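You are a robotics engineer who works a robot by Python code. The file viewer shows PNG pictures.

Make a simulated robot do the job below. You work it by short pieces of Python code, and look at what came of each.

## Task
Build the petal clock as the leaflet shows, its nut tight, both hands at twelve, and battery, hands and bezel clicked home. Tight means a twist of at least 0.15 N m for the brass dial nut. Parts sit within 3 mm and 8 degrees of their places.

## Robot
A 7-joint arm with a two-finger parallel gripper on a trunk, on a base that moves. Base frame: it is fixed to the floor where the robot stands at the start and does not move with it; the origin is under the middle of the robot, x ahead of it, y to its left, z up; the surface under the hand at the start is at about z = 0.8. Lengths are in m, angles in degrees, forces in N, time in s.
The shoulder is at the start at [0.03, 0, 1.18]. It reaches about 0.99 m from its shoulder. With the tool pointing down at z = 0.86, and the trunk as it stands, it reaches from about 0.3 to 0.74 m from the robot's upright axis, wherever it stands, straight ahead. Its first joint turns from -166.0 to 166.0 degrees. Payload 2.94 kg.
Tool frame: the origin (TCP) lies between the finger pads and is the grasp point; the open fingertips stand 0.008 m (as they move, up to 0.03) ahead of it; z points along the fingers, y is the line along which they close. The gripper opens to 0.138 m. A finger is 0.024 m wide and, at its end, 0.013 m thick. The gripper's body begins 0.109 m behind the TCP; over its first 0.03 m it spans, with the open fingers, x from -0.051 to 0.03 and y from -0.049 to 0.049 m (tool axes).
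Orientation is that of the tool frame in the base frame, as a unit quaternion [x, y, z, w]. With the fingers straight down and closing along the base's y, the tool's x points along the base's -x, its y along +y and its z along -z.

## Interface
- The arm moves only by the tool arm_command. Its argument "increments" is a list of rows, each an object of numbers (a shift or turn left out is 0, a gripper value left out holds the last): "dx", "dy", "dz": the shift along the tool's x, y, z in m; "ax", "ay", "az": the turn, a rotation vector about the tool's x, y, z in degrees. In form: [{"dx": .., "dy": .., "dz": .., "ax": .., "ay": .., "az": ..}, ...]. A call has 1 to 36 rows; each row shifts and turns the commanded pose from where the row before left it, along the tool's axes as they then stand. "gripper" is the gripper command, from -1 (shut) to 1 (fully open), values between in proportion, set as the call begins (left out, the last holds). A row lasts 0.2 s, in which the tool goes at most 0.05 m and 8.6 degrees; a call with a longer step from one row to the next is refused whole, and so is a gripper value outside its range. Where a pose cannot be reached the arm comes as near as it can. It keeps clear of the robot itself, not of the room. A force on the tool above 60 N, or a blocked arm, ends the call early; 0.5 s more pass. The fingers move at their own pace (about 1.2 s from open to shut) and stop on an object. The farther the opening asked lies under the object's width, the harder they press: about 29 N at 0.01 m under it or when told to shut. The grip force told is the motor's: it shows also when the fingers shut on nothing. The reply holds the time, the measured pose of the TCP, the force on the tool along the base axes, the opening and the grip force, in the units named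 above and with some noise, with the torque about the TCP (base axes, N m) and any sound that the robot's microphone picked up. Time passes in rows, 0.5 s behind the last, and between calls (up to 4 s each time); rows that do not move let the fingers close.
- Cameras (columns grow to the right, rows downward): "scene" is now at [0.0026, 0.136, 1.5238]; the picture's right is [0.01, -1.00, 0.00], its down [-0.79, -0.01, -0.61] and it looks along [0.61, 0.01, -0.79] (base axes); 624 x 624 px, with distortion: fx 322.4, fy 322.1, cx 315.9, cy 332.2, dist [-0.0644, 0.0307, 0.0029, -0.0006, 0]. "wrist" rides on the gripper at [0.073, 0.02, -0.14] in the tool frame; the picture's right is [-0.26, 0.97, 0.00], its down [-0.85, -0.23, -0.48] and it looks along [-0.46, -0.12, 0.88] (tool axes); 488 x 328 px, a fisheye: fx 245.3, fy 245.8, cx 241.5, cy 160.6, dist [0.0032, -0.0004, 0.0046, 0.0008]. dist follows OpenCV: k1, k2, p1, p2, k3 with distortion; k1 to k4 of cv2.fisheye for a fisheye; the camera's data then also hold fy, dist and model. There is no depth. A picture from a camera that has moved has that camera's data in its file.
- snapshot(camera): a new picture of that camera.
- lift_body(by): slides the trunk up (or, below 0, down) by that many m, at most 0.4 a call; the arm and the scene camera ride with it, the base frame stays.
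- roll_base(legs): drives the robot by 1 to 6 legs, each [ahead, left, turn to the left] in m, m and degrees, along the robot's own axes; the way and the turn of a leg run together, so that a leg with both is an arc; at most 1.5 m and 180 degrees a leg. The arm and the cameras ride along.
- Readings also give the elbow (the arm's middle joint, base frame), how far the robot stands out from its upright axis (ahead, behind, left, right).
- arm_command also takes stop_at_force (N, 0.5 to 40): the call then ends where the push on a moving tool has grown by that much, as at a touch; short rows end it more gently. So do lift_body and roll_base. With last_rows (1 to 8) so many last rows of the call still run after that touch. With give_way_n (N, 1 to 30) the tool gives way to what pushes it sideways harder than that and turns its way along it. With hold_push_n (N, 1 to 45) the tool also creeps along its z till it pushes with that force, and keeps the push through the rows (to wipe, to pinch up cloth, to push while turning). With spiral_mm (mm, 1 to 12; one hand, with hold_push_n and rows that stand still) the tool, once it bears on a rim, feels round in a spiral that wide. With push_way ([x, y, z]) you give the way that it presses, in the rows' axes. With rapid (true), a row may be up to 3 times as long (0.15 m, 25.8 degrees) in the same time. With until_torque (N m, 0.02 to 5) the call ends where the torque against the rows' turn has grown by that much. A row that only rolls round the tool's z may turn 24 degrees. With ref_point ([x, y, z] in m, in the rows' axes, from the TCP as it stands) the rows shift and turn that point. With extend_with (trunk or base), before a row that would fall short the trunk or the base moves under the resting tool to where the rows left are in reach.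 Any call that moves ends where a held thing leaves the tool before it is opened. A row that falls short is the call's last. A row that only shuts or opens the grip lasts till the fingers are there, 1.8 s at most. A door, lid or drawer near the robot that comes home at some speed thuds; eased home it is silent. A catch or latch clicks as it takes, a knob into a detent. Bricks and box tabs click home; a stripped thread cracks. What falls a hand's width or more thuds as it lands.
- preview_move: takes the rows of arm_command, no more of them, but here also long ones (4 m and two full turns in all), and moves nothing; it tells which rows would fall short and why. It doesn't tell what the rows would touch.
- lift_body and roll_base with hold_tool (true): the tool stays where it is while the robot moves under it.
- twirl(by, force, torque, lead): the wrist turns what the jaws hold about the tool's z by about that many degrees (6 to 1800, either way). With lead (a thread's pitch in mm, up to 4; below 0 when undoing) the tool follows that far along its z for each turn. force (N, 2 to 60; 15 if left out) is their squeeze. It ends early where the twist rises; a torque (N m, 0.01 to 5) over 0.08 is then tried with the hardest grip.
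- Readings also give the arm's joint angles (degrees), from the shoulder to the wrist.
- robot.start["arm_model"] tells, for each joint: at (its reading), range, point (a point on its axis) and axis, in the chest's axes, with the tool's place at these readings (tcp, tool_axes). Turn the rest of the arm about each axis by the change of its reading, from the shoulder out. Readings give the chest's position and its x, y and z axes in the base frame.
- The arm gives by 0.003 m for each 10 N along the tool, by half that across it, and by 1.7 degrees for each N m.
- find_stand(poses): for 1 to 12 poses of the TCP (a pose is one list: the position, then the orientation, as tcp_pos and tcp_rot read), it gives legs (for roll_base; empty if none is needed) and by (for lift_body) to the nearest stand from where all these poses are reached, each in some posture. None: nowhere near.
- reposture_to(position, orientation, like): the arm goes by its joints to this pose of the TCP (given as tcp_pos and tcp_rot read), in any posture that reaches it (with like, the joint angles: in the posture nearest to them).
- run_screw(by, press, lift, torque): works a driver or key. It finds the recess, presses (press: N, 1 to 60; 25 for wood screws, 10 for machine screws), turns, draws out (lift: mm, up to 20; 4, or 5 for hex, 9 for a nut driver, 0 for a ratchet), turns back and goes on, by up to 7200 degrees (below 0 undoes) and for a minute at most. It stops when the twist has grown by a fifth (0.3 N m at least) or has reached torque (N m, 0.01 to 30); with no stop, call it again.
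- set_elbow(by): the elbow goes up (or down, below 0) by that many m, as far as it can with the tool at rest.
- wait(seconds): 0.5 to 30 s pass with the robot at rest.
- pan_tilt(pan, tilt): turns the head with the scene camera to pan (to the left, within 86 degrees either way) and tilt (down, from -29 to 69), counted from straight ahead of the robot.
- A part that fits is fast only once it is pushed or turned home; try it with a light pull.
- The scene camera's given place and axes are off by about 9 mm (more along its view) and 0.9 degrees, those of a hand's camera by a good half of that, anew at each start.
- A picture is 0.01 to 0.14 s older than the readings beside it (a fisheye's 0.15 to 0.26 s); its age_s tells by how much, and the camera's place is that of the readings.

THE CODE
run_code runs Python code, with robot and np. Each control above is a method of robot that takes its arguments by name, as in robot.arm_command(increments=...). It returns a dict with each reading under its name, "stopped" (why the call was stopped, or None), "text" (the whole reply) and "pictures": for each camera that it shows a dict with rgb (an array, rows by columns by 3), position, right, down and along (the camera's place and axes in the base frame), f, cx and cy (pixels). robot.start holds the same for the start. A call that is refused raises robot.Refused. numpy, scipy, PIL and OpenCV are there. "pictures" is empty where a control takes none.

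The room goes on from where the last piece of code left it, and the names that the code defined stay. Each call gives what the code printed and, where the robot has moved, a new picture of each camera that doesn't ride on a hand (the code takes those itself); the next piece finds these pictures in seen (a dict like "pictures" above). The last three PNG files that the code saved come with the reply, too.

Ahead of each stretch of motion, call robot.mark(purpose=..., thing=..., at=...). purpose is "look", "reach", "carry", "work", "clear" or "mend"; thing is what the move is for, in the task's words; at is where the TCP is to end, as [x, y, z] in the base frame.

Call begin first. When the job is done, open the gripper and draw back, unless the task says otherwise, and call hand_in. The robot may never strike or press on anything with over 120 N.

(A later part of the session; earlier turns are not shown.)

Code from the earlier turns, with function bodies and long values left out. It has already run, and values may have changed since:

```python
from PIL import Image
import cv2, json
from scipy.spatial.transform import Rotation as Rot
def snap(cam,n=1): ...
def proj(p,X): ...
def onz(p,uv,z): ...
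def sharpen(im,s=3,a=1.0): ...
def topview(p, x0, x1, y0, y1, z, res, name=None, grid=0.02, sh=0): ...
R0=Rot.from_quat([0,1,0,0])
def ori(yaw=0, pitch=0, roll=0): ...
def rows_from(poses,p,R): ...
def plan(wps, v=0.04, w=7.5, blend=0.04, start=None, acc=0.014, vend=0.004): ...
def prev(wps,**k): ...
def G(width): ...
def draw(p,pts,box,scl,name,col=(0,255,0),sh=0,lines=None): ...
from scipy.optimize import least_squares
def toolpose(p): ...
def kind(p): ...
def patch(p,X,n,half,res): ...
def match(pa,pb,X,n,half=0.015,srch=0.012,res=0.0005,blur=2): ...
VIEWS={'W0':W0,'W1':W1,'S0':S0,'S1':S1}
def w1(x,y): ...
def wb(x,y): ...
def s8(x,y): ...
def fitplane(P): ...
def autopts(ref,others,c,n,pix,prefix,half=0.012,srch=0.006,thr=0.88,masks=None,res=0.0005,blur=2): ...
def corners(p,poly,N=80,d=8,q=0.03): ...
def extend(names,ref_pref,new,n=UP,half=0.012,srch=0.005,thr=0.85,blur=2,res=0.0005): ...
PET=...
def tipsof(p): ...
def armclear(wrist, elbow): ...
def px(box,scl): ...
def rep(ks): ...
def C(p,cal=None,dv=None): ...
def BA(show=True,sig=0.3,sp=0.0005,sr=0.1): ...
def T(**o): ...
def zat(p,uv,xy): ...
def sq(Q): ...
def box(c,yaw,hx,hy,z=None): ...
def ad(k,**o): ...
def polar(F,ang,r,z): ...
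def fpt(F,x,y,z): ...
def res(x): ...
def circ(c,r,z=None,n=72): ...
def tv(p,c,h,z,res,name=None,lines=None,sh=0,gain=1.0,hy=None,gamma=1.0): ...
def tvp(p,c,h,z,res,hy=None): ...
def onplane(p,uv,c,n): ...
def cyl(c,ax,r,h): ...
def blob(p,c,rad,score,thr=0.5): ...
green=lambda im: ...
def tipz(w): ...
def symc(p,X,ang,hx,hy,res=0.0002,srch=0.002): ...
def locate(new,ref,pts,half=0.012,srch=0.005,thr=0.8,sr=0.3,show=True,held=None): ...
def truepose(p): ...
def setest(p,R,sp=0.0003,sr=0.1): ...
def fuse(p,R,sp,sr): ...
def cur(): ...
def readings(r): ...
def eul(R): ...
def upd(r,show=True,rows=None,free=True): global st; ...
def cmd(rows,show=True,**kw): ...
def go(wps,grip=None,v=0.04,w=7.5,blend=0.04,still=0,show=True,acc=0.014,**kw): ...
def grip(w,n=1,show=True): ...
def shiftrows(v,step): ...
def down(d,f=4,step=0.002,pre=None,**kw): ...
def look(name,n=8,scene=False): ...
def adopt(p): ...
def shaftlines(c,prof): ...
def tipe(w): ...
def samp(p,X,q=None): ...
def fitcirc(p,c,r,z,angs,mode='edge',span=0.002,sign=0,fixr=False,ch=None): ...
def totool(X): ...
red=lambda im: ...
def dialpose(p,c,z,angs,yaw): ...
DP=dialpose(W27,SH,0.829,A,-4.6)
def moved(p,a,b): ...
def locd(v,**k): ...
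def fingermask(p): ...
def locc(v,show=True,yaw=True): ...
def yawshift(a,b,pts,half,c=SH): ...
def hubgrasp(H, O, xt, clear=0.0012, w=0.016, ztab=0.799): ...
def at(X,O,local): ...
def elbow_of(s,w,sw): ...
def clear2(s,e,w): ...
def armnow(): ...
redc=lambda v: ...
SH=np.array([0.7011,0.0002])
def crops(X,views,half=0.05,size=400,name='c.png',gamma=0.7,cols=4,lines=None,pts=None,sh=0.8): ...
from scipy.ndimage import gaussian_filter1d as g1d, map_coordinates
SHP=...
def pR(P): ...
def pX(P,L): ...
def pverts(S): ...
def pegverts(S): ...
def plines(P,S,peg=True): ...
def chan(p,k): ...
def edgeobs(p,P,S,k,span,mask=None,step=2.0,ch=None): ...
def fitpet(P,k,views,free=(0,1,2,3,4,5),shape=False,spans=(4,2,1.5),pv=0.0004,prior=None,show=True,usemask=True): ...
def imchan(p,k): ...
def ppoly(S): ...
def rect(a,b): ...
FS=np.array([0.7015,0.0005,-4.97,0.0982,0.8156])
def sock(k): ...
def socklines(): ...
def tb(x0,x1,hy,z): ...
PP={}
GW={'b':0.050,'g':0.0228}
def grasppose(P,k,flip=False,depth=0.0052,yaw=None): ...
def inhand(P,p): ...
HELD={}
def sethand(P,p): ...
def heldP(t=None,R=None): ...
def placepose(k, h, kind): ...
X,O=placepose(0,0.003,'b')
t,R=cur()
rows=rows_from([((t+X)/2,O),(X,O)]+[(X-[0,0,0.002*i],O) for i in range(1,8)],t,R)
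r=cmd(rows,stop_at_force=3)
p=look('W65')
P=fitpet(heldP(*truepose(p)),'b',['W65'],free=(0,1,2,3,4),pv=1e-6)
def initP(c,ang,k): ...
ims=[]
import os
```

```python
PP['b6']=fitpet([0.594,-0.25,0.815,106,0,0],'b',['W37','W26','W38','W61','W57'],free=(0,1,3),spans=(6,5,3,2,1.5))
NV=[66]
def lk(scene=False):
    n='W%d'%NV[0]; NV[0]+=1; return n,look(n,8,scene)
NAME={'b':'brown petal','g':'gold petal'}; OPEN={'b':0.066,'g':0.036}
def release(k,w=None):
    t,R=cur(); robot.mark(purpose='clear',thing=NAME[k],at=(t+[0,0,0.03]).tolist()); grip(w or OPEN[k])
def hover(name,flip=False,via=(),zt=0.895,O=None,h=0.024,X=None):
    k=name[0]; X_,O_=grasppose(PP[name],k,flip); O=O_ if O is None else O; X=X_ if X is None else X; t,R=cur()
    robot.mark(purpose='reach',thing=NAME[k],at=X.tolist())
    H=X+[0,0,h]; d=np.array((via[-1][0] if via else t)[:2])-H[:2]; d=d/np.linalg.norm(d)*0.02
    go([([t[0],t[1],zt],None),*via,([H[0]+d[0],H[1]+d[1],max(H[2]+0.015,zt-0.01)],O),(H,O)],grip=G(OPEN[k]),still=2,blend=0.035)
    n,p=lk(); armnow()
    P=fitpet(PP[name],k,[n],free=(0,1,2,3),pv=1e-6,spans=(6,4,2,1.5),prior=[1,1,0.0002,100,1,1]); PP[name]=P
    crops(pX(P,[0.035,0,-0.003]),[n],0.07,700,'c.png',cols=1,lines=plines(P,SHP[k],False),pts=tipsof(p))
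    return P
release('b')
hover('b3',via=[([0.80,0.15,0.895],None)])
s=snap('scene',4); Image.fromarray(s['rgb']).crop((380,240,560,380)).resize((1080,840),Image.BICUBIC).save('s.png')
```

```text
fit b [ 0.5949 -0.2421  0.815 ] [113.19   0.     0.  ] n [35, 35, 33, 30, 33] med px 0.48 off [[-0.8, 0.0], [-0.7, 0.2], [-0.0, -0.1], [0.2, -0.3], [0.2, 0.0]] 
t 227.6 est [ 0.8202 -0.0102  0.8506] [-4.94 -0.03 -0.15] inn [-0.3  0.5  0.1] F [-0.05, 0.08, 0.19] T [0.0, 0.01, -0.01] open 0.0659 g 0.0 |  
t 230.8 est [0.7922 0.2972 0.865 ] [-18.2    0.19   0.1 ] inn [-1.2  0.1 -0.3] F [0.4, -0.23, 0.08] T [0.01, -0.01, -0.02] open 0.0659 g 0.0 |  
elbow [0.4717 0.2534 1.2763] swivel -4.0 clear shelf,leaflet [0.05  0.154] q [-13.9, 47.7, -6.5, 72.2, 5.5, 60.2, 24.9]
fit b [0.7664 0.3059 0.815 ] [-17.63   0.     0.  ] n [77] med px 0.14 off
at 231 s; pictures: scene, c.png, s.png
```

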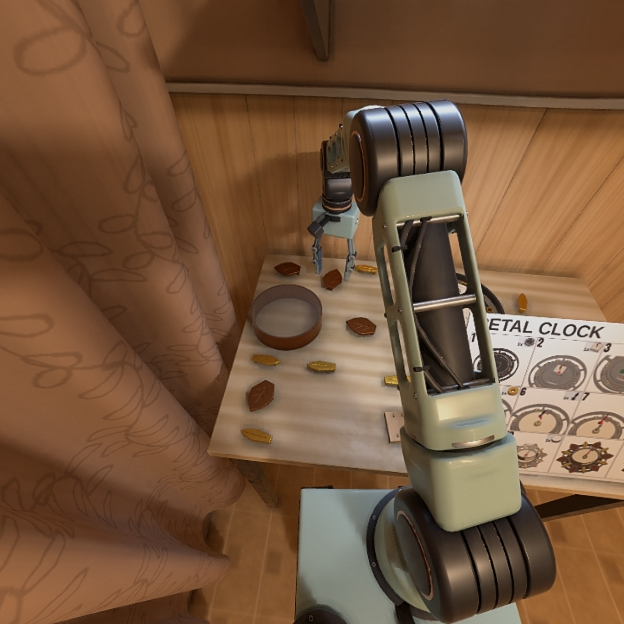

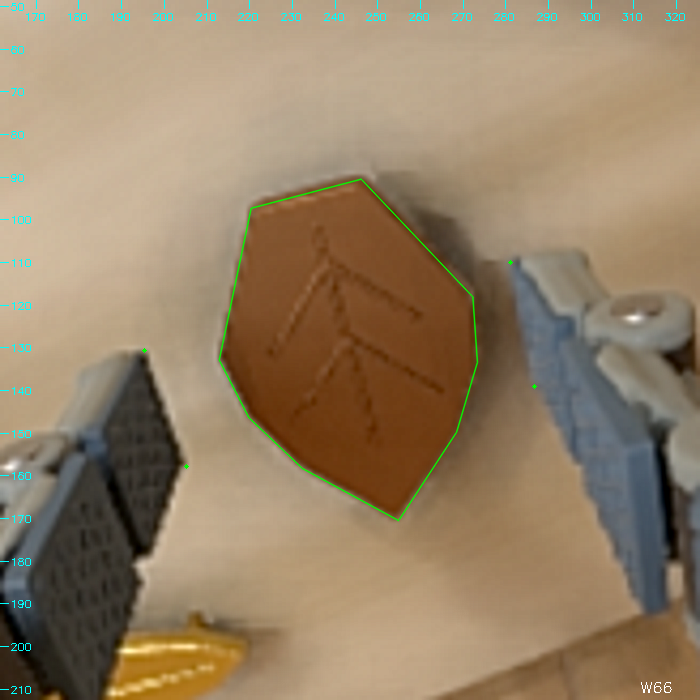

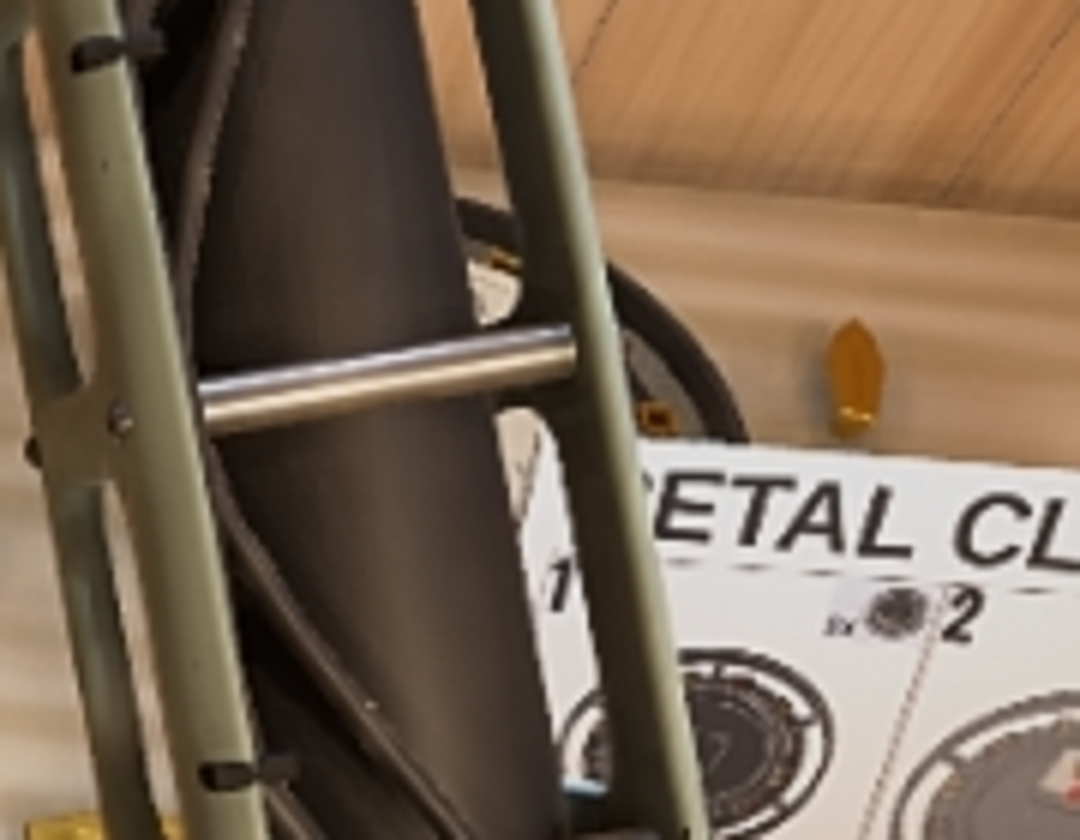

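```python
ASK={'b':0.041,'g':0.013}
def take(name,flip=False,O=None,X=None):
    k=name[0]; P=PP[name]; X_,O_=grasppose(P,k,flip,depth=0.0055); O=O_ if O is None else O; X=X_ if X is None else X
    r=go([(X,O)],v=0.012,acc=0.008)
    r=grip(ASK[k],2)
    assert abs(r['opening']-GW[k])<0.003 and r['gripper_force']>15,'no hold'
    n,p=lk(); P=fitpet(P,k,[n],free=(0,1,2,3),pv=1e-6); sethand(P,p); print('in hand',inhand(P,p))
    t,R=truepose(p); e=(R.inv()*pR(P)); HELD['yaw']=e
    if O is O_:   # pitch and roll as commanded
        a=(ori(0)*e).as_euler('ZYX',degrees=True)[0]; HELD['R']=R0.inv()*Rot.from_euler('z',a,degrees=True)
    HELD['t0']=HELD['t'].copy(); HELD['k']=k
def carry(s,via=(),zt=0.884,h=0.005,dial=True):
    k=HELD['k']; X,O=placepose(s,h,k); t,R=cur()
    robot.mark(purpose='carry',thing=NAME[k],at=(X-[0,0,h+0.0075]).tolist())
    d=np.array((via[-1][0] if via else t)[:2])-X[:2]; d=d/np.linalg.norm(d)*0.012
    r=go([([t[0],t[1],zt],None),*via,([X[0]+d[0],X[1]+d[1],max(X[2]+0.02,zt-0.008)],O),(X,O)],still=2,blend=0.03)
    assert not r['stopped']
    n,p=lk(); armnow(); locc(n)
    P=fitpet(heldP(*truepose(p)),k,[n],free=(0,1,2,3),pv=1e-6); print('in hand',inhand(P,p))
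    crops(pX(P,[0.015,0,-0.003]),[n],0.075,1000,'c.png',cols=1,lines=plines(P,SHP[k])+socklines())
    HELD['P']=P; HELD['n']=n
take('b3')
carry(2,via=[([0.775,0.15,0.912],ori(-30)),([0.76,-0.05,0.912],ori(-58))],zt=0.895)
```

```text
t 231.9 est [0.7919 0.2973 0.8413] [-17.64  -0.15  -0.02] inn [-0.5 -0.9  0.7] F [-0.4, 0.3, -0.4] T [-0.01, -0.04, -0.03] open 0.0659 g 0.1 |  
t 232.9 est [0.7919 0.2973 0.8413] [-17.64  -0.15  -0.02] inn [-0.1 -0.6  0.5] F [-0.07, -0.23, 0.16] T [0.02, 0.0, -0.02] open 0.0517 g 28.8 |  
fit b [0.7672 0.3047 0.8137] [-17.58   0.     0.  ] n [82] med px 0.18 off  
in hand (array([25.68, -0.39, 27.61]), array([-0.02, -0.15, -0.06]))
t 236.6 est [ 0.7516 -0.1063  0.8629] [-65.02   0.06   0.08] inn [-0.4  0.2 -1.7] F [0.11, -0.1, -0.58] T [-0.02, 0.03, -0.01] open 0.0517 g 28.4 |  
elbow [0.477  0.0814 1.252 ] swivel -13.5 clear shelf,leaflet [0.067 0.102] q [18.7, 53.0, -17.4, 64.2, 15.3, 64.8, 28.9]
locc W68 54 res 0.057 shift mm [ 0.61  1.54 -0.06] dyaw 0 -> [ 0.7522 -0.1047  0.8629] [-65.02   0.06   0.08]
fit b [ 0.741  -0.081   0.8363] [-65.04  -0.06   0.08] n [78] med px 0.17 off  
in hand (array([26.26, -0.19, 26.56]), array([ 0.  , -0.  ,  0.02]))
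at 237 s; pictures: scene, c.png
```

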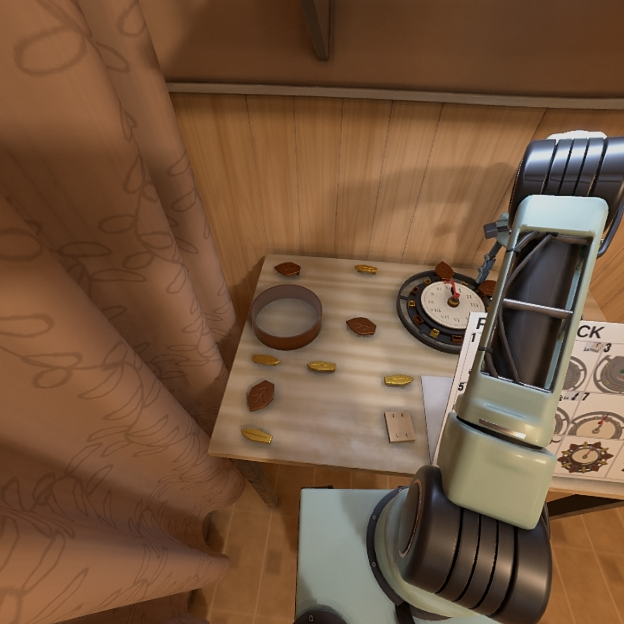

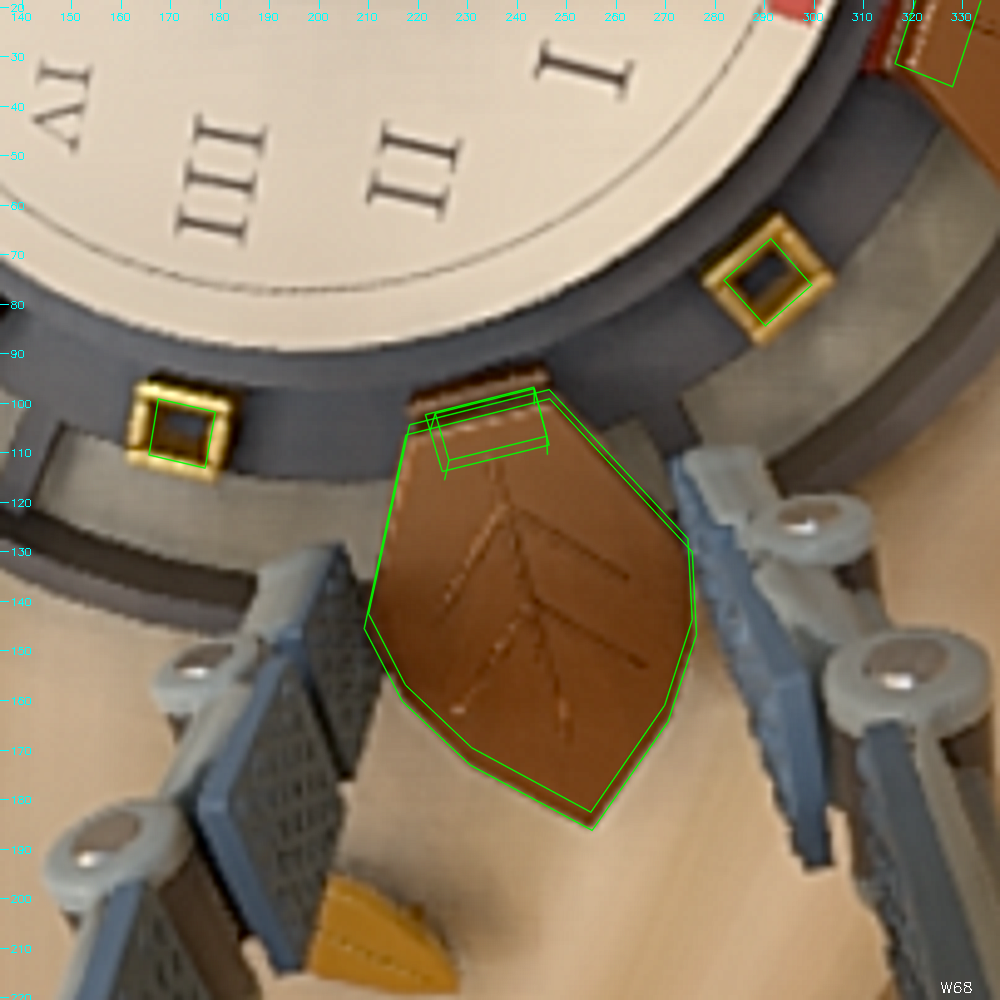

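```python
def seat(s,off=(0,0,0),wt=0.5):
    k=HELD['k']; p=VIEWS[HELD['n']]; adopt(p); t,R=cur()
    HELD['t']=(1-wt)*HELD['t0']+wt*R.inv().apply(HELD['P'][:3]-t)
    X,O=placepose(s,0.003,k); X=X+off; print('corr',np.round((X-t)*1000,2))
    robot.mark(purpose='work',thing=NAME[k],at=(X-[0,0,0.0105]).tolist())
    rows=rows_from([((t+X)/2,O),(X,O)]+[(X-[0,0,0.002*i],O) for i in range(1,8)],t,R)
    r=cmd(rows,stop_at_force=2.5,show=False); print(r['stopped'] and r['stopped'][:20],r['ft_force'],r['tcp_pos'])
    n,p=lk(); locc(n)
    P=fitpet(heldP(*truepose(p)),k,[n],free=(0,1,2,3),pv=1e-6); adopt(p)
    z=heldP()[2]; e=Rot.from_euler('z',30*s-FS[2],degrees=True).apply(pX(P,[SHP[k]['peg'][0],0,0])-sock(s))
    print('top z',round(z,4),round(P[2],4),'peg radial/tangential mm',np.round(e[:2]*1000,1),'yaw err',round((P[3]-FS[2]+30*s+180)%360-180,1))
    crops(pX(P,[0.015,0,-0.003]),[n],0.075,700,'d.png',cols=1,lines=plines(P,SHP[k],False)+socklines())
    return z<0.8265 and P[2]<0.8275
ok=seat(2); print(ok)
PP['b6']=fitpet([0.597,-0.252,0.815,118,0,0],'b',['W37','W26','W38','W61','W57'],free=(0,1,3),spans=(6,5,3,2,1.5))
crops(pX(PP['b6'],[0.035,0,0]),['W37','W61','W68'],0.06,450,'c.png',cols=3,lines=plines(PP['b6'],SHP['b'],False))
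```

```text
corr [-0.31 -2.   -1.37]
stopped in row 6: th [-1.4, -0.4, -0.1] [0.7519, -0.1079, 0.8585]
locc W69 53 res 0.041 shift mm [ 0.35  0.31 -0.68] dyaw 0 -> [ 0.752  -0.1068  0.8588] [-65.06  -0.01   0.16]
fit b [ 0.7409 -0.0838  0.8307] [-65.02   0.01   0.16] n [78] med px 0.14 off  
top z 0.8317 0.8307 peg radial/tangential mm [0.6 0. ] yaw err -0.0
False
fit b [ 0.5963 -0.2304  0.815 ] [107.6   0.    0. ] n [11, 13, 17, 11, 13] med px 0.45 off [[0.0, 0.1], [-0.1, 0.4], [-0.0, -0.0], [0.1, -0.5], [0.3, -0.1]]
at 238 s; pictures: scene, d.png, c.png
```

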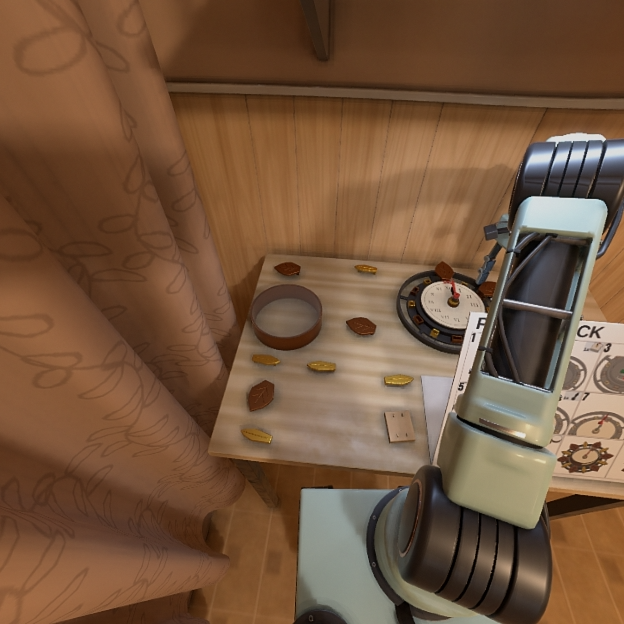

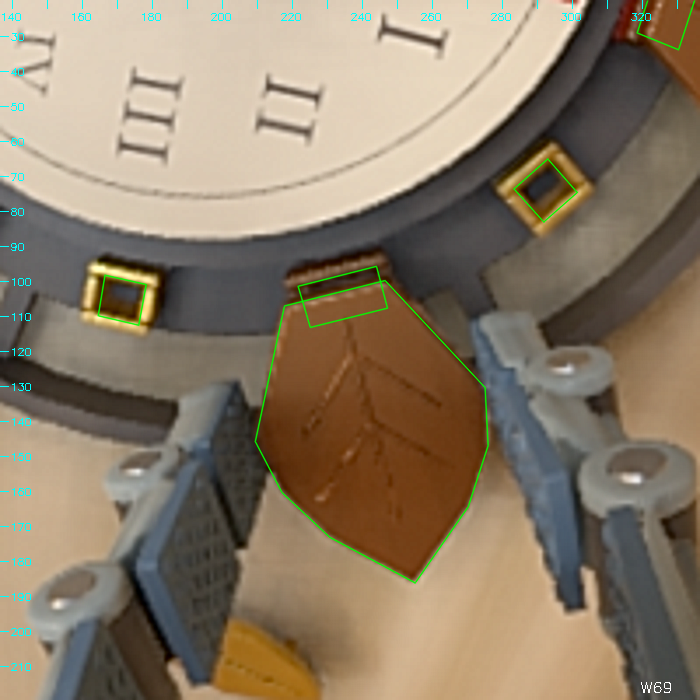

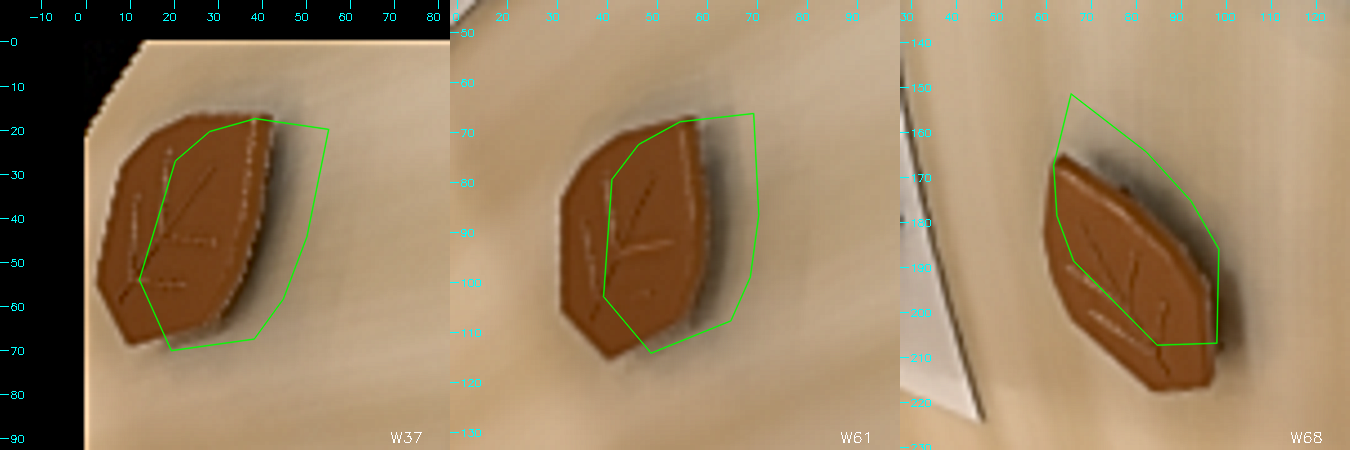

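```python
def check(s):
    k=HELD['k']; n,p=lk(); locc(n)
    P=fitpet(heldP(*truepose(p)),k,[n],free=(0,1,2,3),pv=1e-6); adopt(p)
    z=heldP()[2]; f=lambda P:np.round(Rot.from_euler('z',30*s-FS[2],degrees=True).apply(pX(P,[SHP[k]['peg'][0],0,0])-sock(s))[:2]*1000,1)
    print('top z',round(z,4),round(P[2],4),'peg radial/tangential mm',f(P),f(heldP()),'yaw err',round((P[3]-FS[2]+30*s+180)%360-180,1))
    crops(pX(P,[0.015,0,-0.003]),[n],0.075,700,'d.png',cols=1,lines=plines(P,SHP[k],False)+socklines())
    return z<0.8265 and P[2]<0.8275
def nudge(s,rad,tan,d=0.012):
    v=Rot.from_euler('z',FS[2]-30*s,degrees=True).apply([rad,tan,0.0004])
    r=cmd(shiftrows(v,0.002)+[dict(dx=0)]+shiftrows([0,0,-d],0.002),stop_at_force=2.5,show=False); print(r['stopped'] and r['stopped'][:20],r['ft_force'],r['tcp_pos'])
    return check(s)
ok=nudge(2,-0.001,0); print(ok)
```

```text
stopped in row 8: th [0.0, 0.2, 0.5] [0.7497, -0.1081, 0.8501]
locc W70 52 res 0.038 shift mm [1.47 1.16 0.86] dyaw 0 -> [ 0.7515 -0.1066  0.851 ] [-65.06   0.09   0.1 ]
fit b [ 0.74   -0.0837  0.8232] [-64.55  -0.09   0.1 ] n [83] med px 0.2 off  
top z 0.8239 0.8232 peg radial/tangential mm [ 0.1 -0.7] [-0.3 -0.2] yaw err 0.4
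True
at 240 s; pictures: scene, d.png
```

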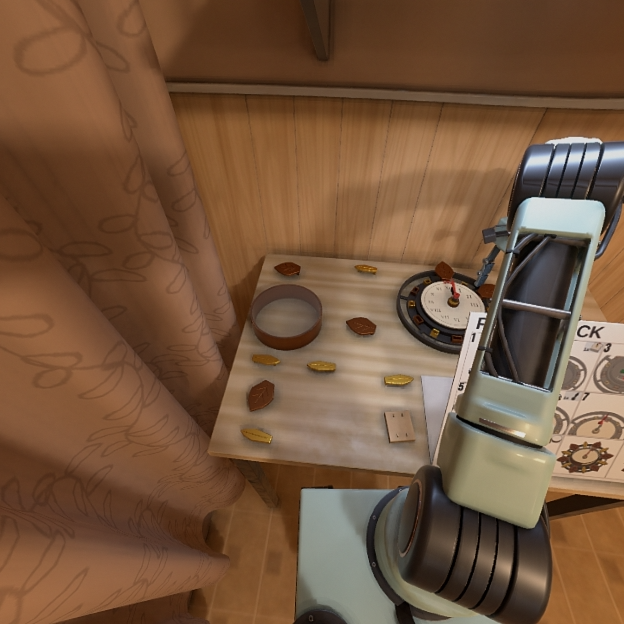

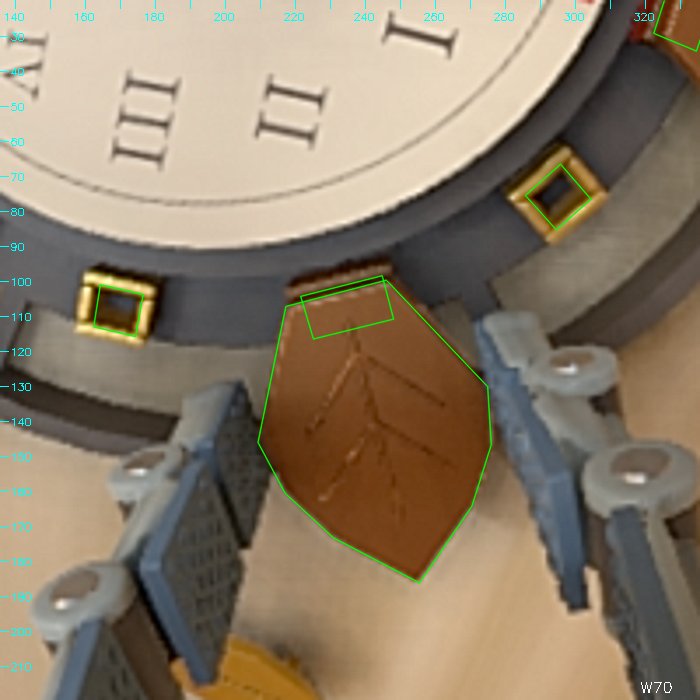

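```python
SHP['b']['peg'][0]=0.0060
def clickP(v,base,tip):
    b,t=onz(C(VIEWS[v]),np.array([base,tip],float),0.815); d=t-b; print(np.linalg.norm(d)); return [*b,np.degrees(np.arctan2(d[1],d[0])),0,0]
P=clickP('W68',(90.5,216.5),(63,165.5)); print(P)
PP['b6']=fitpet(P,'b',['W68','W70','W61','W57'],free=(0,1,3),spans=(2,2,1.5))
X,O=grasppose(PP['b6'],'b',True); print(X,eul(O))
t,R=cur(); prev([(t+[0,0,0.04],None),(X+[0,0,0.04],O),(X,O)])
crops(pX(PP['b6'],[0.035,0,0]),['W37','W61','W68'],0.06,450,'c.png',cols=3,lines=plines(PP['b6'],SHP['b'],False))
```

```text
0.07219674875235117
[np.float64(0.5919513912278924), np.float64(-0.24712887350182108), np.float64(0.815), np.float64(110.58176404971384), 0, 0]
fit b [ 0.5938 -0.2407  0.815 ] [111.12   0.     0.  ] n [32, 27, 35, 36] med px 0.52 off [[0.3, -0.2], [-0.1, -0.4], [-0.7, -0.1], [-0.6, 0.0]] 
[ 0.5841 -0.2155  0.8412] [-68.88  -0.     0.  ]
every row is in reach
at 240 s; pictures: scene, c.png
```

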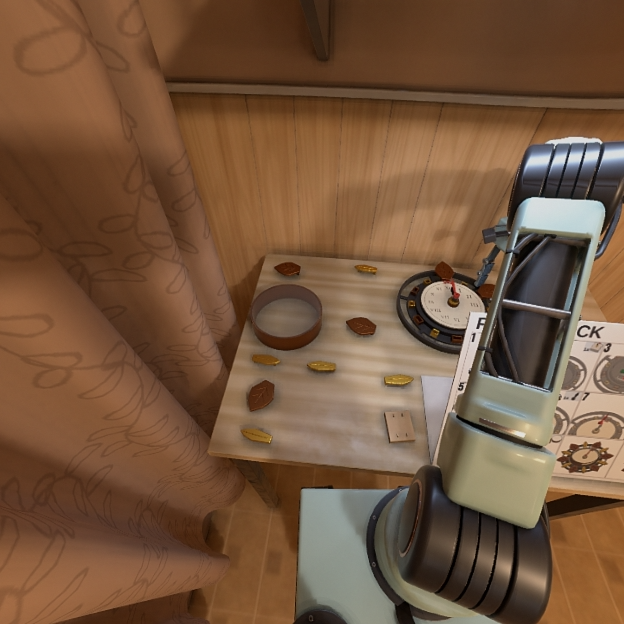

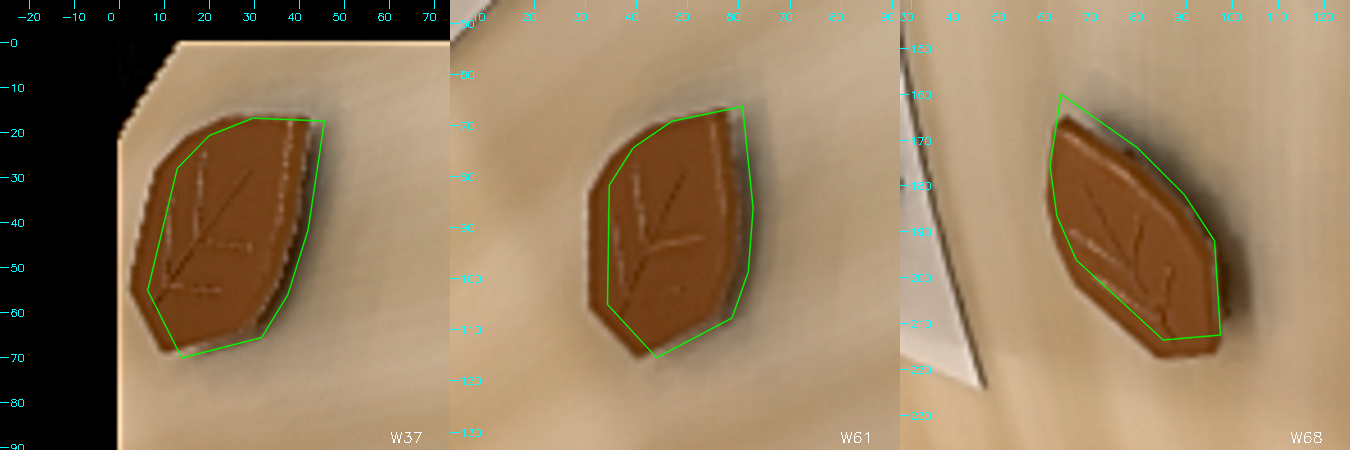

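```python
P=np.array([0.592,-0.2471,0.815,110.6,0,0]); ims=[]
for v in ['W68','W61']:
    p=VIEWS[v]; O_=edgeobs(p,P,SHP['b'],'b',2,fingermask(p)); uv=proj(C(p),[pX(P,[0.035,0,0])])[0].astype(int); b=(uv[0]-40,uv[1]-40,uv[0]+40,uv[1]+40)
    im=draw(C(p),None,b,8,None,lines=plines(P,SHP['b']))
    for o in O_: cv2.circle(im,(int((o[3]+.5-b[0])*8),int((o[4]+.5-b[1])*8)),3,(0,0,255),-1)
    ims.append(im)
Image.fromarray(np.hstack(ims)).save('c.png')
for sp in [(2,),(2,2),(2,2,2)]: fitpet(P,'b',['W68'],free=(0,1,3),spans=sp,pv=1e-6)
```

```text
fit b [ 0.5901 -0.2489  0.815 ] [110.5   0.    0. ] n [48] med px 0.23 off  
fit b [ 0.5907 -0.2495  0.815 ] [112.4   0.    0. ] n [54] med px 0.19 off  
fit b [ 0.5908 -0.2495  0.815 ] [112.53   0.     0.  ] n [52] med px 0.17 off
at 240 s; pictures: c.png
```

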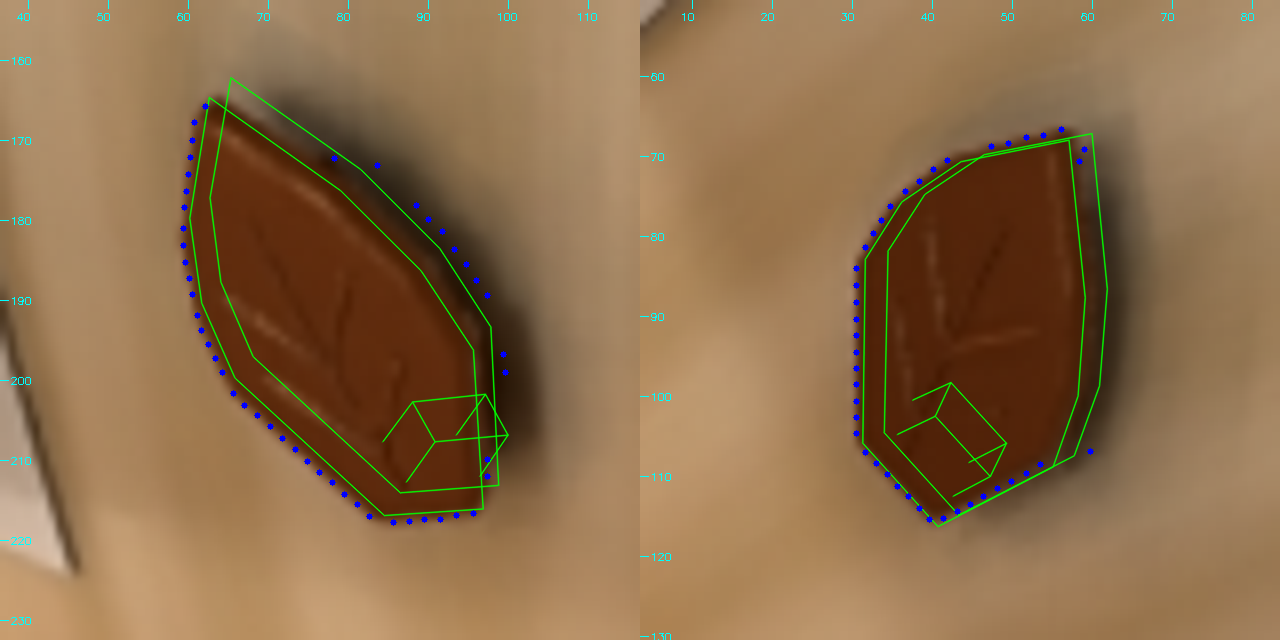

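```python
PP['b6']=np.array([0.5908,-0.2495,0.815,112.5,0,0])
release('b')
hover('b6',True,zt=0.888)
```

```text
t 241.3 est [ 0.7515 -0.1066  0.851 ] [-65.06   0.09   0.1 ] inn [-1.5 -1.1 -0.9] F [0.11, 0.17, 0.26] T [-0.01, 0.02, 0.0] open 0.0658 g 0.0 |  
t 243.8 est [ 0.5786 -0.2253  0.8647] [-67.58  -0.29   0.04] inn [-3.  -1.3 -1. ] F [0.12, -0.52, -0.02] T [0.01, 0.02, -0.02] open 0.0658 g 0.1 |  
elbow [0.4055 0.0257 1.3034] swivel -12.2 clear shelf,leaflet [0.058 0.098] q [34.6, 43.0, -18.8, 83.5, 15.5, 56.4, 10.1]
fit b [ 0.5899 -0.2496  0.8155] [112.51   0.     0.  ] n [106] med px 0.1 off
at 244 s; pictures: scene, c.png
```

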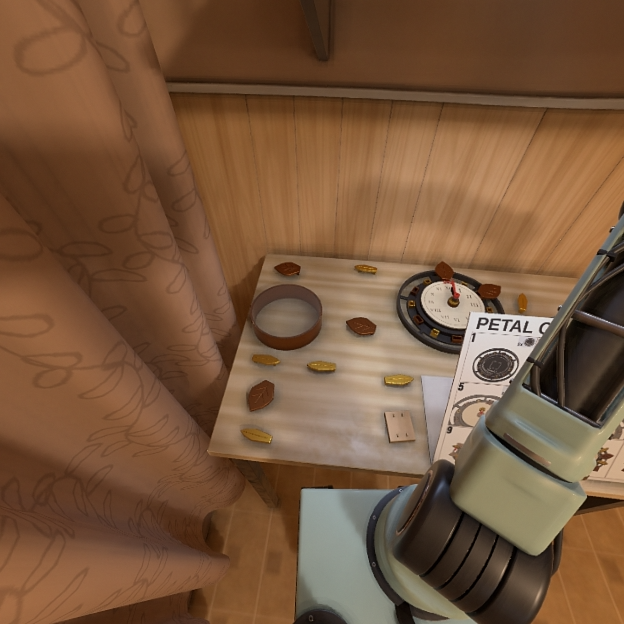

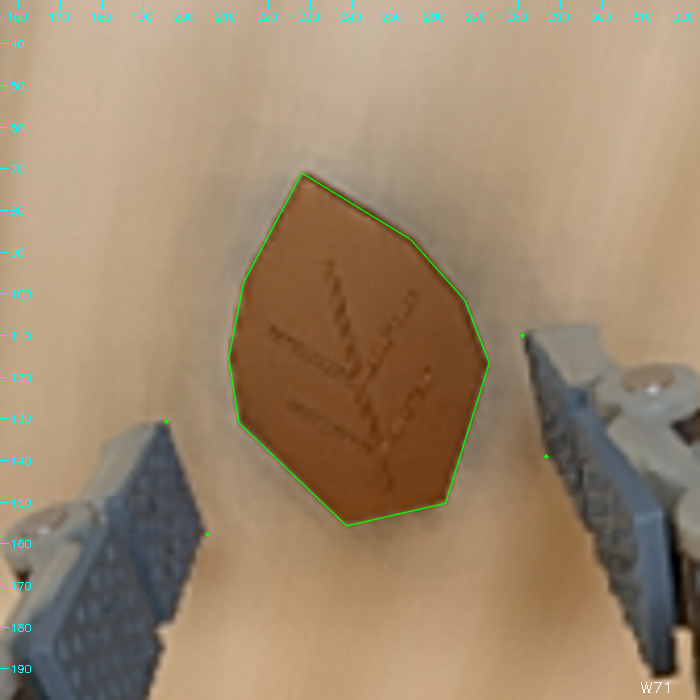

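```python
take('b6',True)
print(HELD['R'].as_rotvec(degrees=True), placepose(4,0.005,'b')[0], eul(placepose(4,0.005,'b')[1]))
carry(4,via=[([0.618,-0.175,0.884],ori(-15))],zt=0.88)
```

```text
t 245.1 est [ 0.58   -0.2246  0.8417] [-67.54   0.05  -0.08] inn [0.8 0.1 0.4] F [-0.3, -0.3, -0.7] T [-0.01, 0.02, -0.01] open 0.0658 g 0.1 |  
t 246.0 est [ 0.58   -0.2246  0.8417] [-67.54   0.05  -0.08] inn [0.4 0.1 0.1] F [-0.05, -0.07, 0.32] T [-0.01, -0.03, 0.02] open 0.052 g 28.3 |  
fit b [ 0.5903 -0.2493  0.8148] [112.93   0.     0.  ] n [113] med px 0.13 off  
in hand (array([-26.81,   0.16,  26.91]), array([  0.08,   0.13, 179.53]))
[179.9985  -0.7367   0.    ] [ 0.6332 -0.097   0.8633] [54.56 -0.    0.  ]
t 250.7 est [ 0.6333 -0.096   0.8632] [54.45 -0.06 -0.18] inn [ 0.1  1.5 -0.2] F [-0.27, 0.49, -0.83] T [0.01, 0.0, -0.02] open 0.052 g 28.9 |  
elbow [0.3782 0.0422 1.3366] swivel 5.6 clear shelf,leaflet [0.065 0.12 ] q [39.5, 35.9, 9.2, 94.6, -7.2, 49.8, -82.0]
locc W73 34 res 0.073 shift mm [ 2.   -0.46 -0.09] dyaw 0 -> [ 0.6353 -0.0965  0.8631] [54.45 -0.06 -0.18]
fit b [ 0.651  -0.0747  0.8378] [-125.32   -0.07    0.18] n [77] med px 0.17 off  
in hand (array([-26.89,   0.01,  25.22]), array([  0.  ,   0.  , 179.78]))
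at 251 s; pictures: scene, c.png
```

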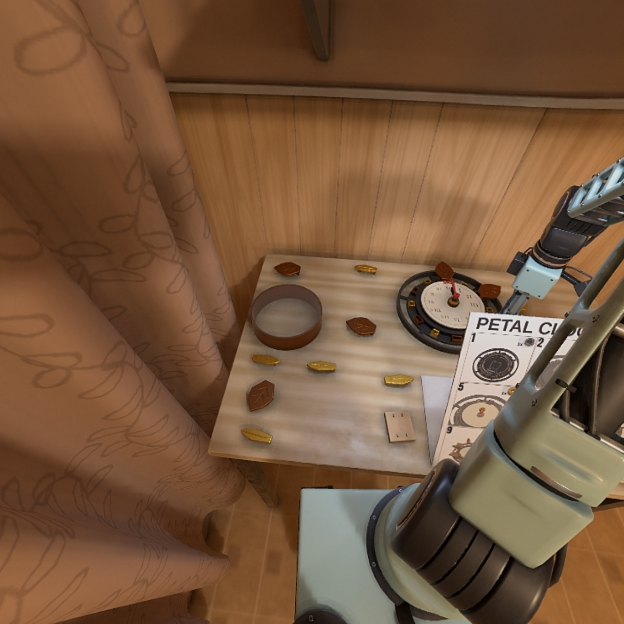

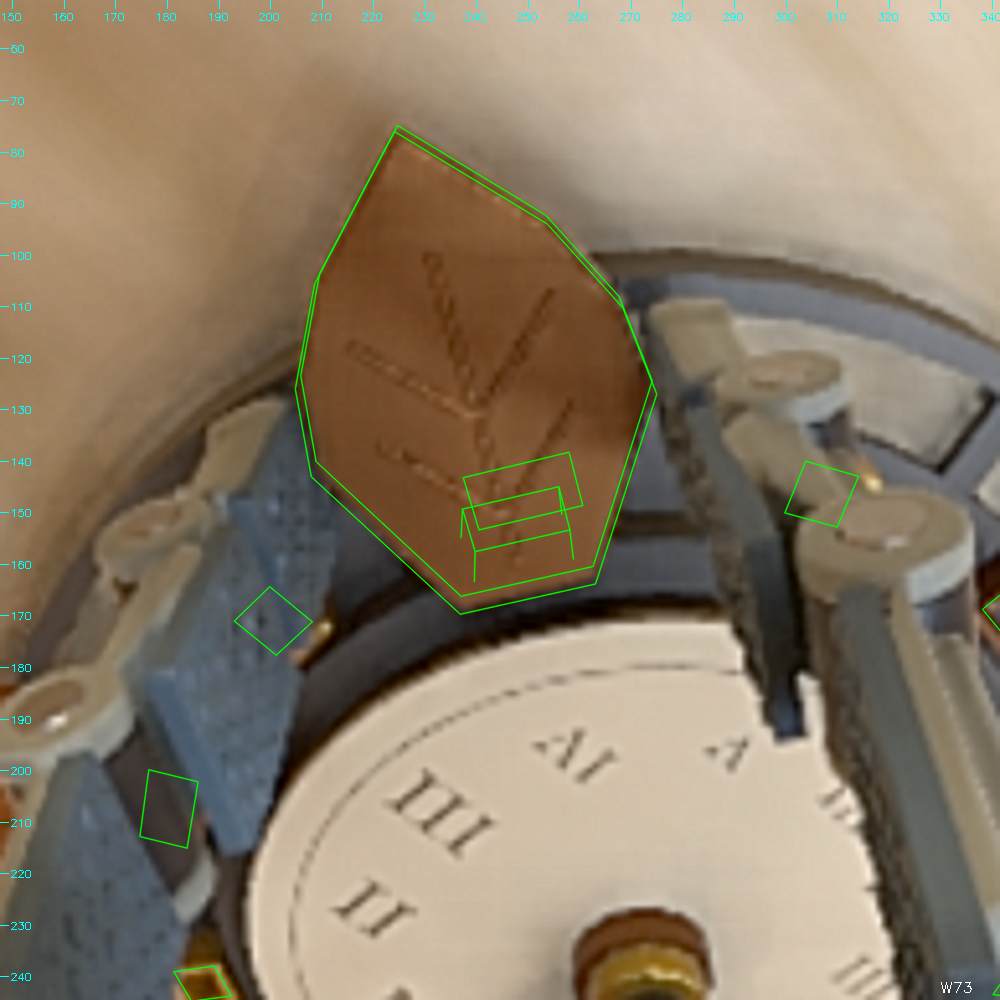

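```python
def seat(s,off=(0,0,0),wt=0.3):
    k=HELD['k']; p=VIEWS[HELD['n']]; adopt(p); t,R=cur()
    HELD['t']=(1-wt)*HELD['t0']+wt*R.inv().apply(HELD['P'][:3]-t)
    X,O=placepose(s,0.003,k); X=X+off; print('corr',np.round((X-t)*1000,2))
    robot.mark(purpose='work',thing=NAME[k],at=(X-[0,0,0.0105]).tolist())
    rows=rows_from([((t+X)/2,O),(X,O)]+[(X-[0,0,0.002*i],O) for i in range(1,8)],t,R)
    r=cmd(rows,stop_at_force=2.5,show=False); print(r['stopped'] and r['stopped'][:20],r['ft_force'],r['tcp_pos'])
    return check(s)
ok=seat(4,wt=0.1); print(ok)
```

```text
corr [-2.07 -0.49 -1.94]
stopped in row 5: th [-0.4, 0.0, 0.5] [0.6296, -0.0976, 0.8585]
locc W74 25 res 0.079 shift mm [ 0.76 -0.19  2.26] dyaw 0 -> [ 0.6312 -0.0974  0.8611] [54.71 -0.07  0.19]
fit b [ 0.6467 -0.0756  0.8366] [-125.29   -0.07   -0.19] n [76] med px 0.18 off  
top z 0.8344 0.8366 peg radial/tangential mm [ 1.6 -1.4] [ 1.5 -1.6] yaw err -0.3
False
at 252 s; pictures: scene, d.png
```

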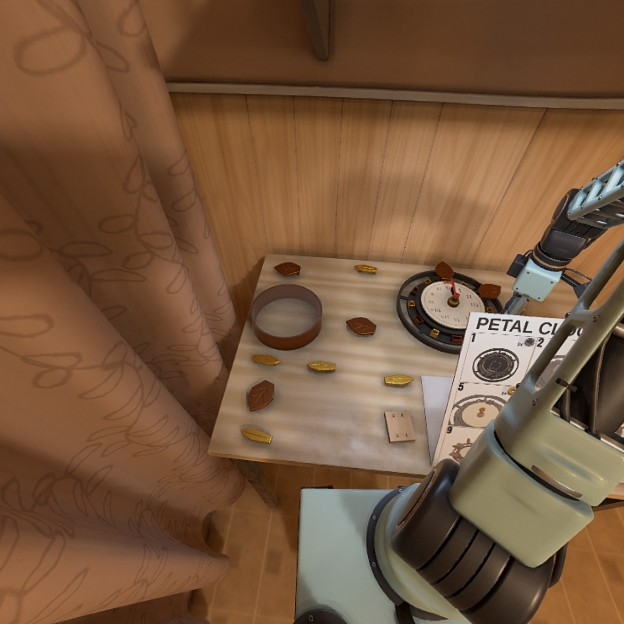

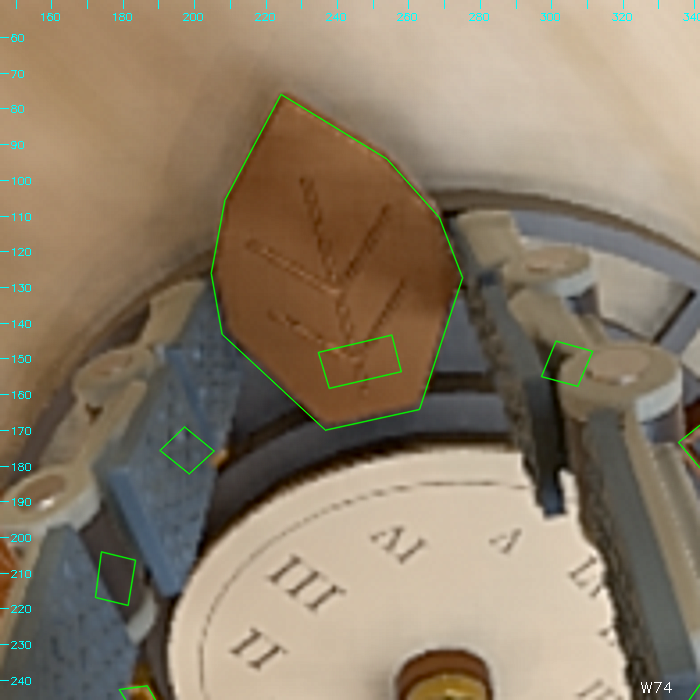

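```python
from scipy.ndimage import gaussian_filter as gf
DR=0.0004; gx=np.arange(-0.0745,0.0746,DR); GXY=np.stack(np.meshgrid(gx,gx,indexing='ij'),-1); GR=np.linalg.norm(GXY,axis=-1)
GP=np.concatenate([GXY+DP[0][:2],np.full(GR.shape+(1,),DP[0][2])],-1)
def dialmask(p,q):
    m=cv2.dilate(fingermask(p),np.ones((7,7),np.uint8))
    a=np.linspace(0,6.29,24); cyl=lambda r,z:np.c_[SH[0]+r*np.cos(a),SH[1]+r*np.sin(a),np.full(24,z)]
    cv2.fillConvexPoly(m,cv2.convexHull(proj(q,np.r_[cyl(0.019,0.83),cyl(0.011,0.863)]).astype(np.int32)),255)
    Hh=[polar([*SH[:2],DP[1]],0,r,z)+[0,dy,0] for r in(0,0.068) for z in(0.84,0.858) for dy in(-0.008,0.008)]
    cv2.fillConvexPoly(m,cv2.convexHull(proj(q,Hh).astype(np.int32)),255)
    m[:3]=m[-3:]=255; m[:,:3]=m[:,-3:]=255; m[p['rgbf'].max(2)<12]=255
    uv=proj(q,GP.reshape(-1,3)); ok=(uv[:,0]>0)&(uv[:,0]<487)&(uv[:,1]>0)&(uv[:,1]<327); u=np.clip(uv.round().astype(int),0,[487,327])
    return (ok&(m[u[:,1],u[:,0]]==0)).reshape(GR.shape)&(GR<0.074)
def hp(p):
    g=np.log(p['rgbf'][...,1].astype(float)+10); cl=cv2.morphologyEx(g.astype(np.float32),cv2.MORPH_CLOSE,np.ones((7,7),np.uint8)); return gf(np.clip(cl-g,0,0.7),0.6)
def dialtex(p):
    q=C(p); uv=proj(q,GP.reshape(-1,3)); return map_coordinates(hp(p),[uv[:,1],uv[:,0]],order=1,mode='nearest').reshape(GR.shape),dialmask(p,q)
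num=np.zeros(GR.shape); den=np.zeros(GR.shape)
for n in ['W61','W60','W56','W47','W51','W42','W37']:
    t_,m_=dialtex(VIEWS[n]); num+=t_*m_; den+=m_
TEX=num/np.maximum(den,1); TM=cv2.erode((den>0).astype(np.uint8),np.ones((5,5),np.uint8))>0
def locd(v,sz=0.001,z=None,show=True):
    p=VIEWS[v]; p['dv']=np.zeros(6); x=np.zeros(4); im0=hp(p); m=dialmask(p,C(p))&TM; dz=0 if z is None else (z-toolpose(p)[0][2])*1e3
    m=cv2.erode(m.astype(np.uint8),np.ones((7,7),np.uint8))>0; m&=gf(TEX,4)>np.percentile(gf(TEX,4)[TM],55); m[1::2]=False; m[:,1::2]=False
    dv=lambda x:np.r_[x[:3]*1e-3,0,0,np.radians(x[3])]
    for sg in(2.5,1.2,0.01):
        im=gf(im0,sg); tx=gf(TEX,sg*0.8/0.4)[m]; X=GP[m]
        def res(x):
            uv=proj(C(p,None,dv(x)),X); v=map_coordinates(im,[uv[:,1],uv[:,0]],order=1,mode='nearest'); A=np.c_[v,np.ones(len(v))]
            r=A@np.linalg.lstsq(A,tx,rcond=None)[0]-tx; return np.r_[r/(tx.std()*3),(x[2]-dz)/(sz*1e3),x[3]/0.3,x[:2]/3]
        f=least_squares(res,x,diff_step=None,jac='3-point',x_scale=[1,1,1,0.3]); x=f.x
    p['dv']=dv(x)
    if show: print('locd',v,m.sum(),'ncc',round(np.sqrt(max(0,1-(f.fun[:-4]**2).mean()*9)),2),'shift',np.round(x,2),'->',truepose(p)[0],eul(truepose(p)[1]))
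for v in ['W64','W65','W68','W69','W70','W73','W74']:
    locc(v); locd(v)
Image.fromarray((255-np.clip(TEX*500,0,255)*TM).astype(np.uint8)[::-1,::-1]).resize((746,746)).save('t.png')
```

```text
locc W64 53 res 0.055 shift mm [0.49 1.47 0.23] dyaw -0.32 -> [ 0.8212 -0.0088  0.8632] [-5.28 -0.04 -0.14]
locd W64 3306 ncc 0.98 shift [ 0.71  0.62 -0.14 -0.72] -> [ 0.8211 -0.0098  0.8629] [-5.69 -0.04 -0.14]
locc W65 52 res 0.038 shift mm [0.5  0.97 0.57] dyaw -0.26 -> [ 0.8207 -0.0098  0.8512] [-5.19 -0.03 -0.15]
locd W65 3208 ncc 0.96 shift [ 0.66  0.14  0.36 -0.73] -> [ 0.8205 -0.011   0.851 ] [-5.66 -0.03 -0.15]
locc W68 54 res 0.057 shift mm [ 0.61  1.54 -0.06] dyaw 0 -> [ 0.7522 -0.1047  0.8629] [-65.02   0.06   0.08]
locd W68 3863 ncc 0.98 shift [ 0.12  1.05 -0.43 -0.62] -> [ 0.7509 -0.1054  0.8625] [-65.64   0.06   0.08]
locc W69 53 res 0.041 shift mm [ 0.35  0.31 -0.68] dyaw 0 -> [ 0.752  -0.1068  0.8588] [-65.06  -0.01   0.16]
locd W69 3840 ncc 0.98 shift [-0.08 -0.08 -0.8  -0.57] -> [ 0.7508 -0.1073  0.8586] [-65.63  -0.01   0.16]
locc W70 52 res 0.038 shift mm [1.47 1.16 0.86] dyaw 0 -> [ 0.7515 -0.1066  0.851 ] [-65.06   0.09   0.1 ]
locd W70 3789 ncc 0.97 shift [ 1.01  0.72  0.33 -0.53] -> [ 0.7504 -0.1071  0.8505] [-65.59   0.09   0.1 ]
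locc W73 34 res 0.073 shift mm [ 2.   -0.46 -0.09] dyaw 0 -> [ 0.6353 -0.0965  0.8631] [54.45 -0.06 -0.18]
locd W73 2782 ncc 0.96 shift [ 0.92  0.7  -0.48 -0.47] -> [ 0.6346 -0.0958  0.8627] [53.98 -0.06 -0.18]
locc W74 25 res 0.079 shift mm [ 0.76 -0.19  2.26] dyaw 0 -> [ 0.6312 -0.0974  0.8611] [54.71 -0.07  0.19]
locd W74 2511 ncc 0.97 shift [ 1.36  1.72 -0.32 -0.38] -> [ 0.6321 -0.0958  0.8586] [54.34 -0.07  0.19]
at 252 s; pictures: t.png
```

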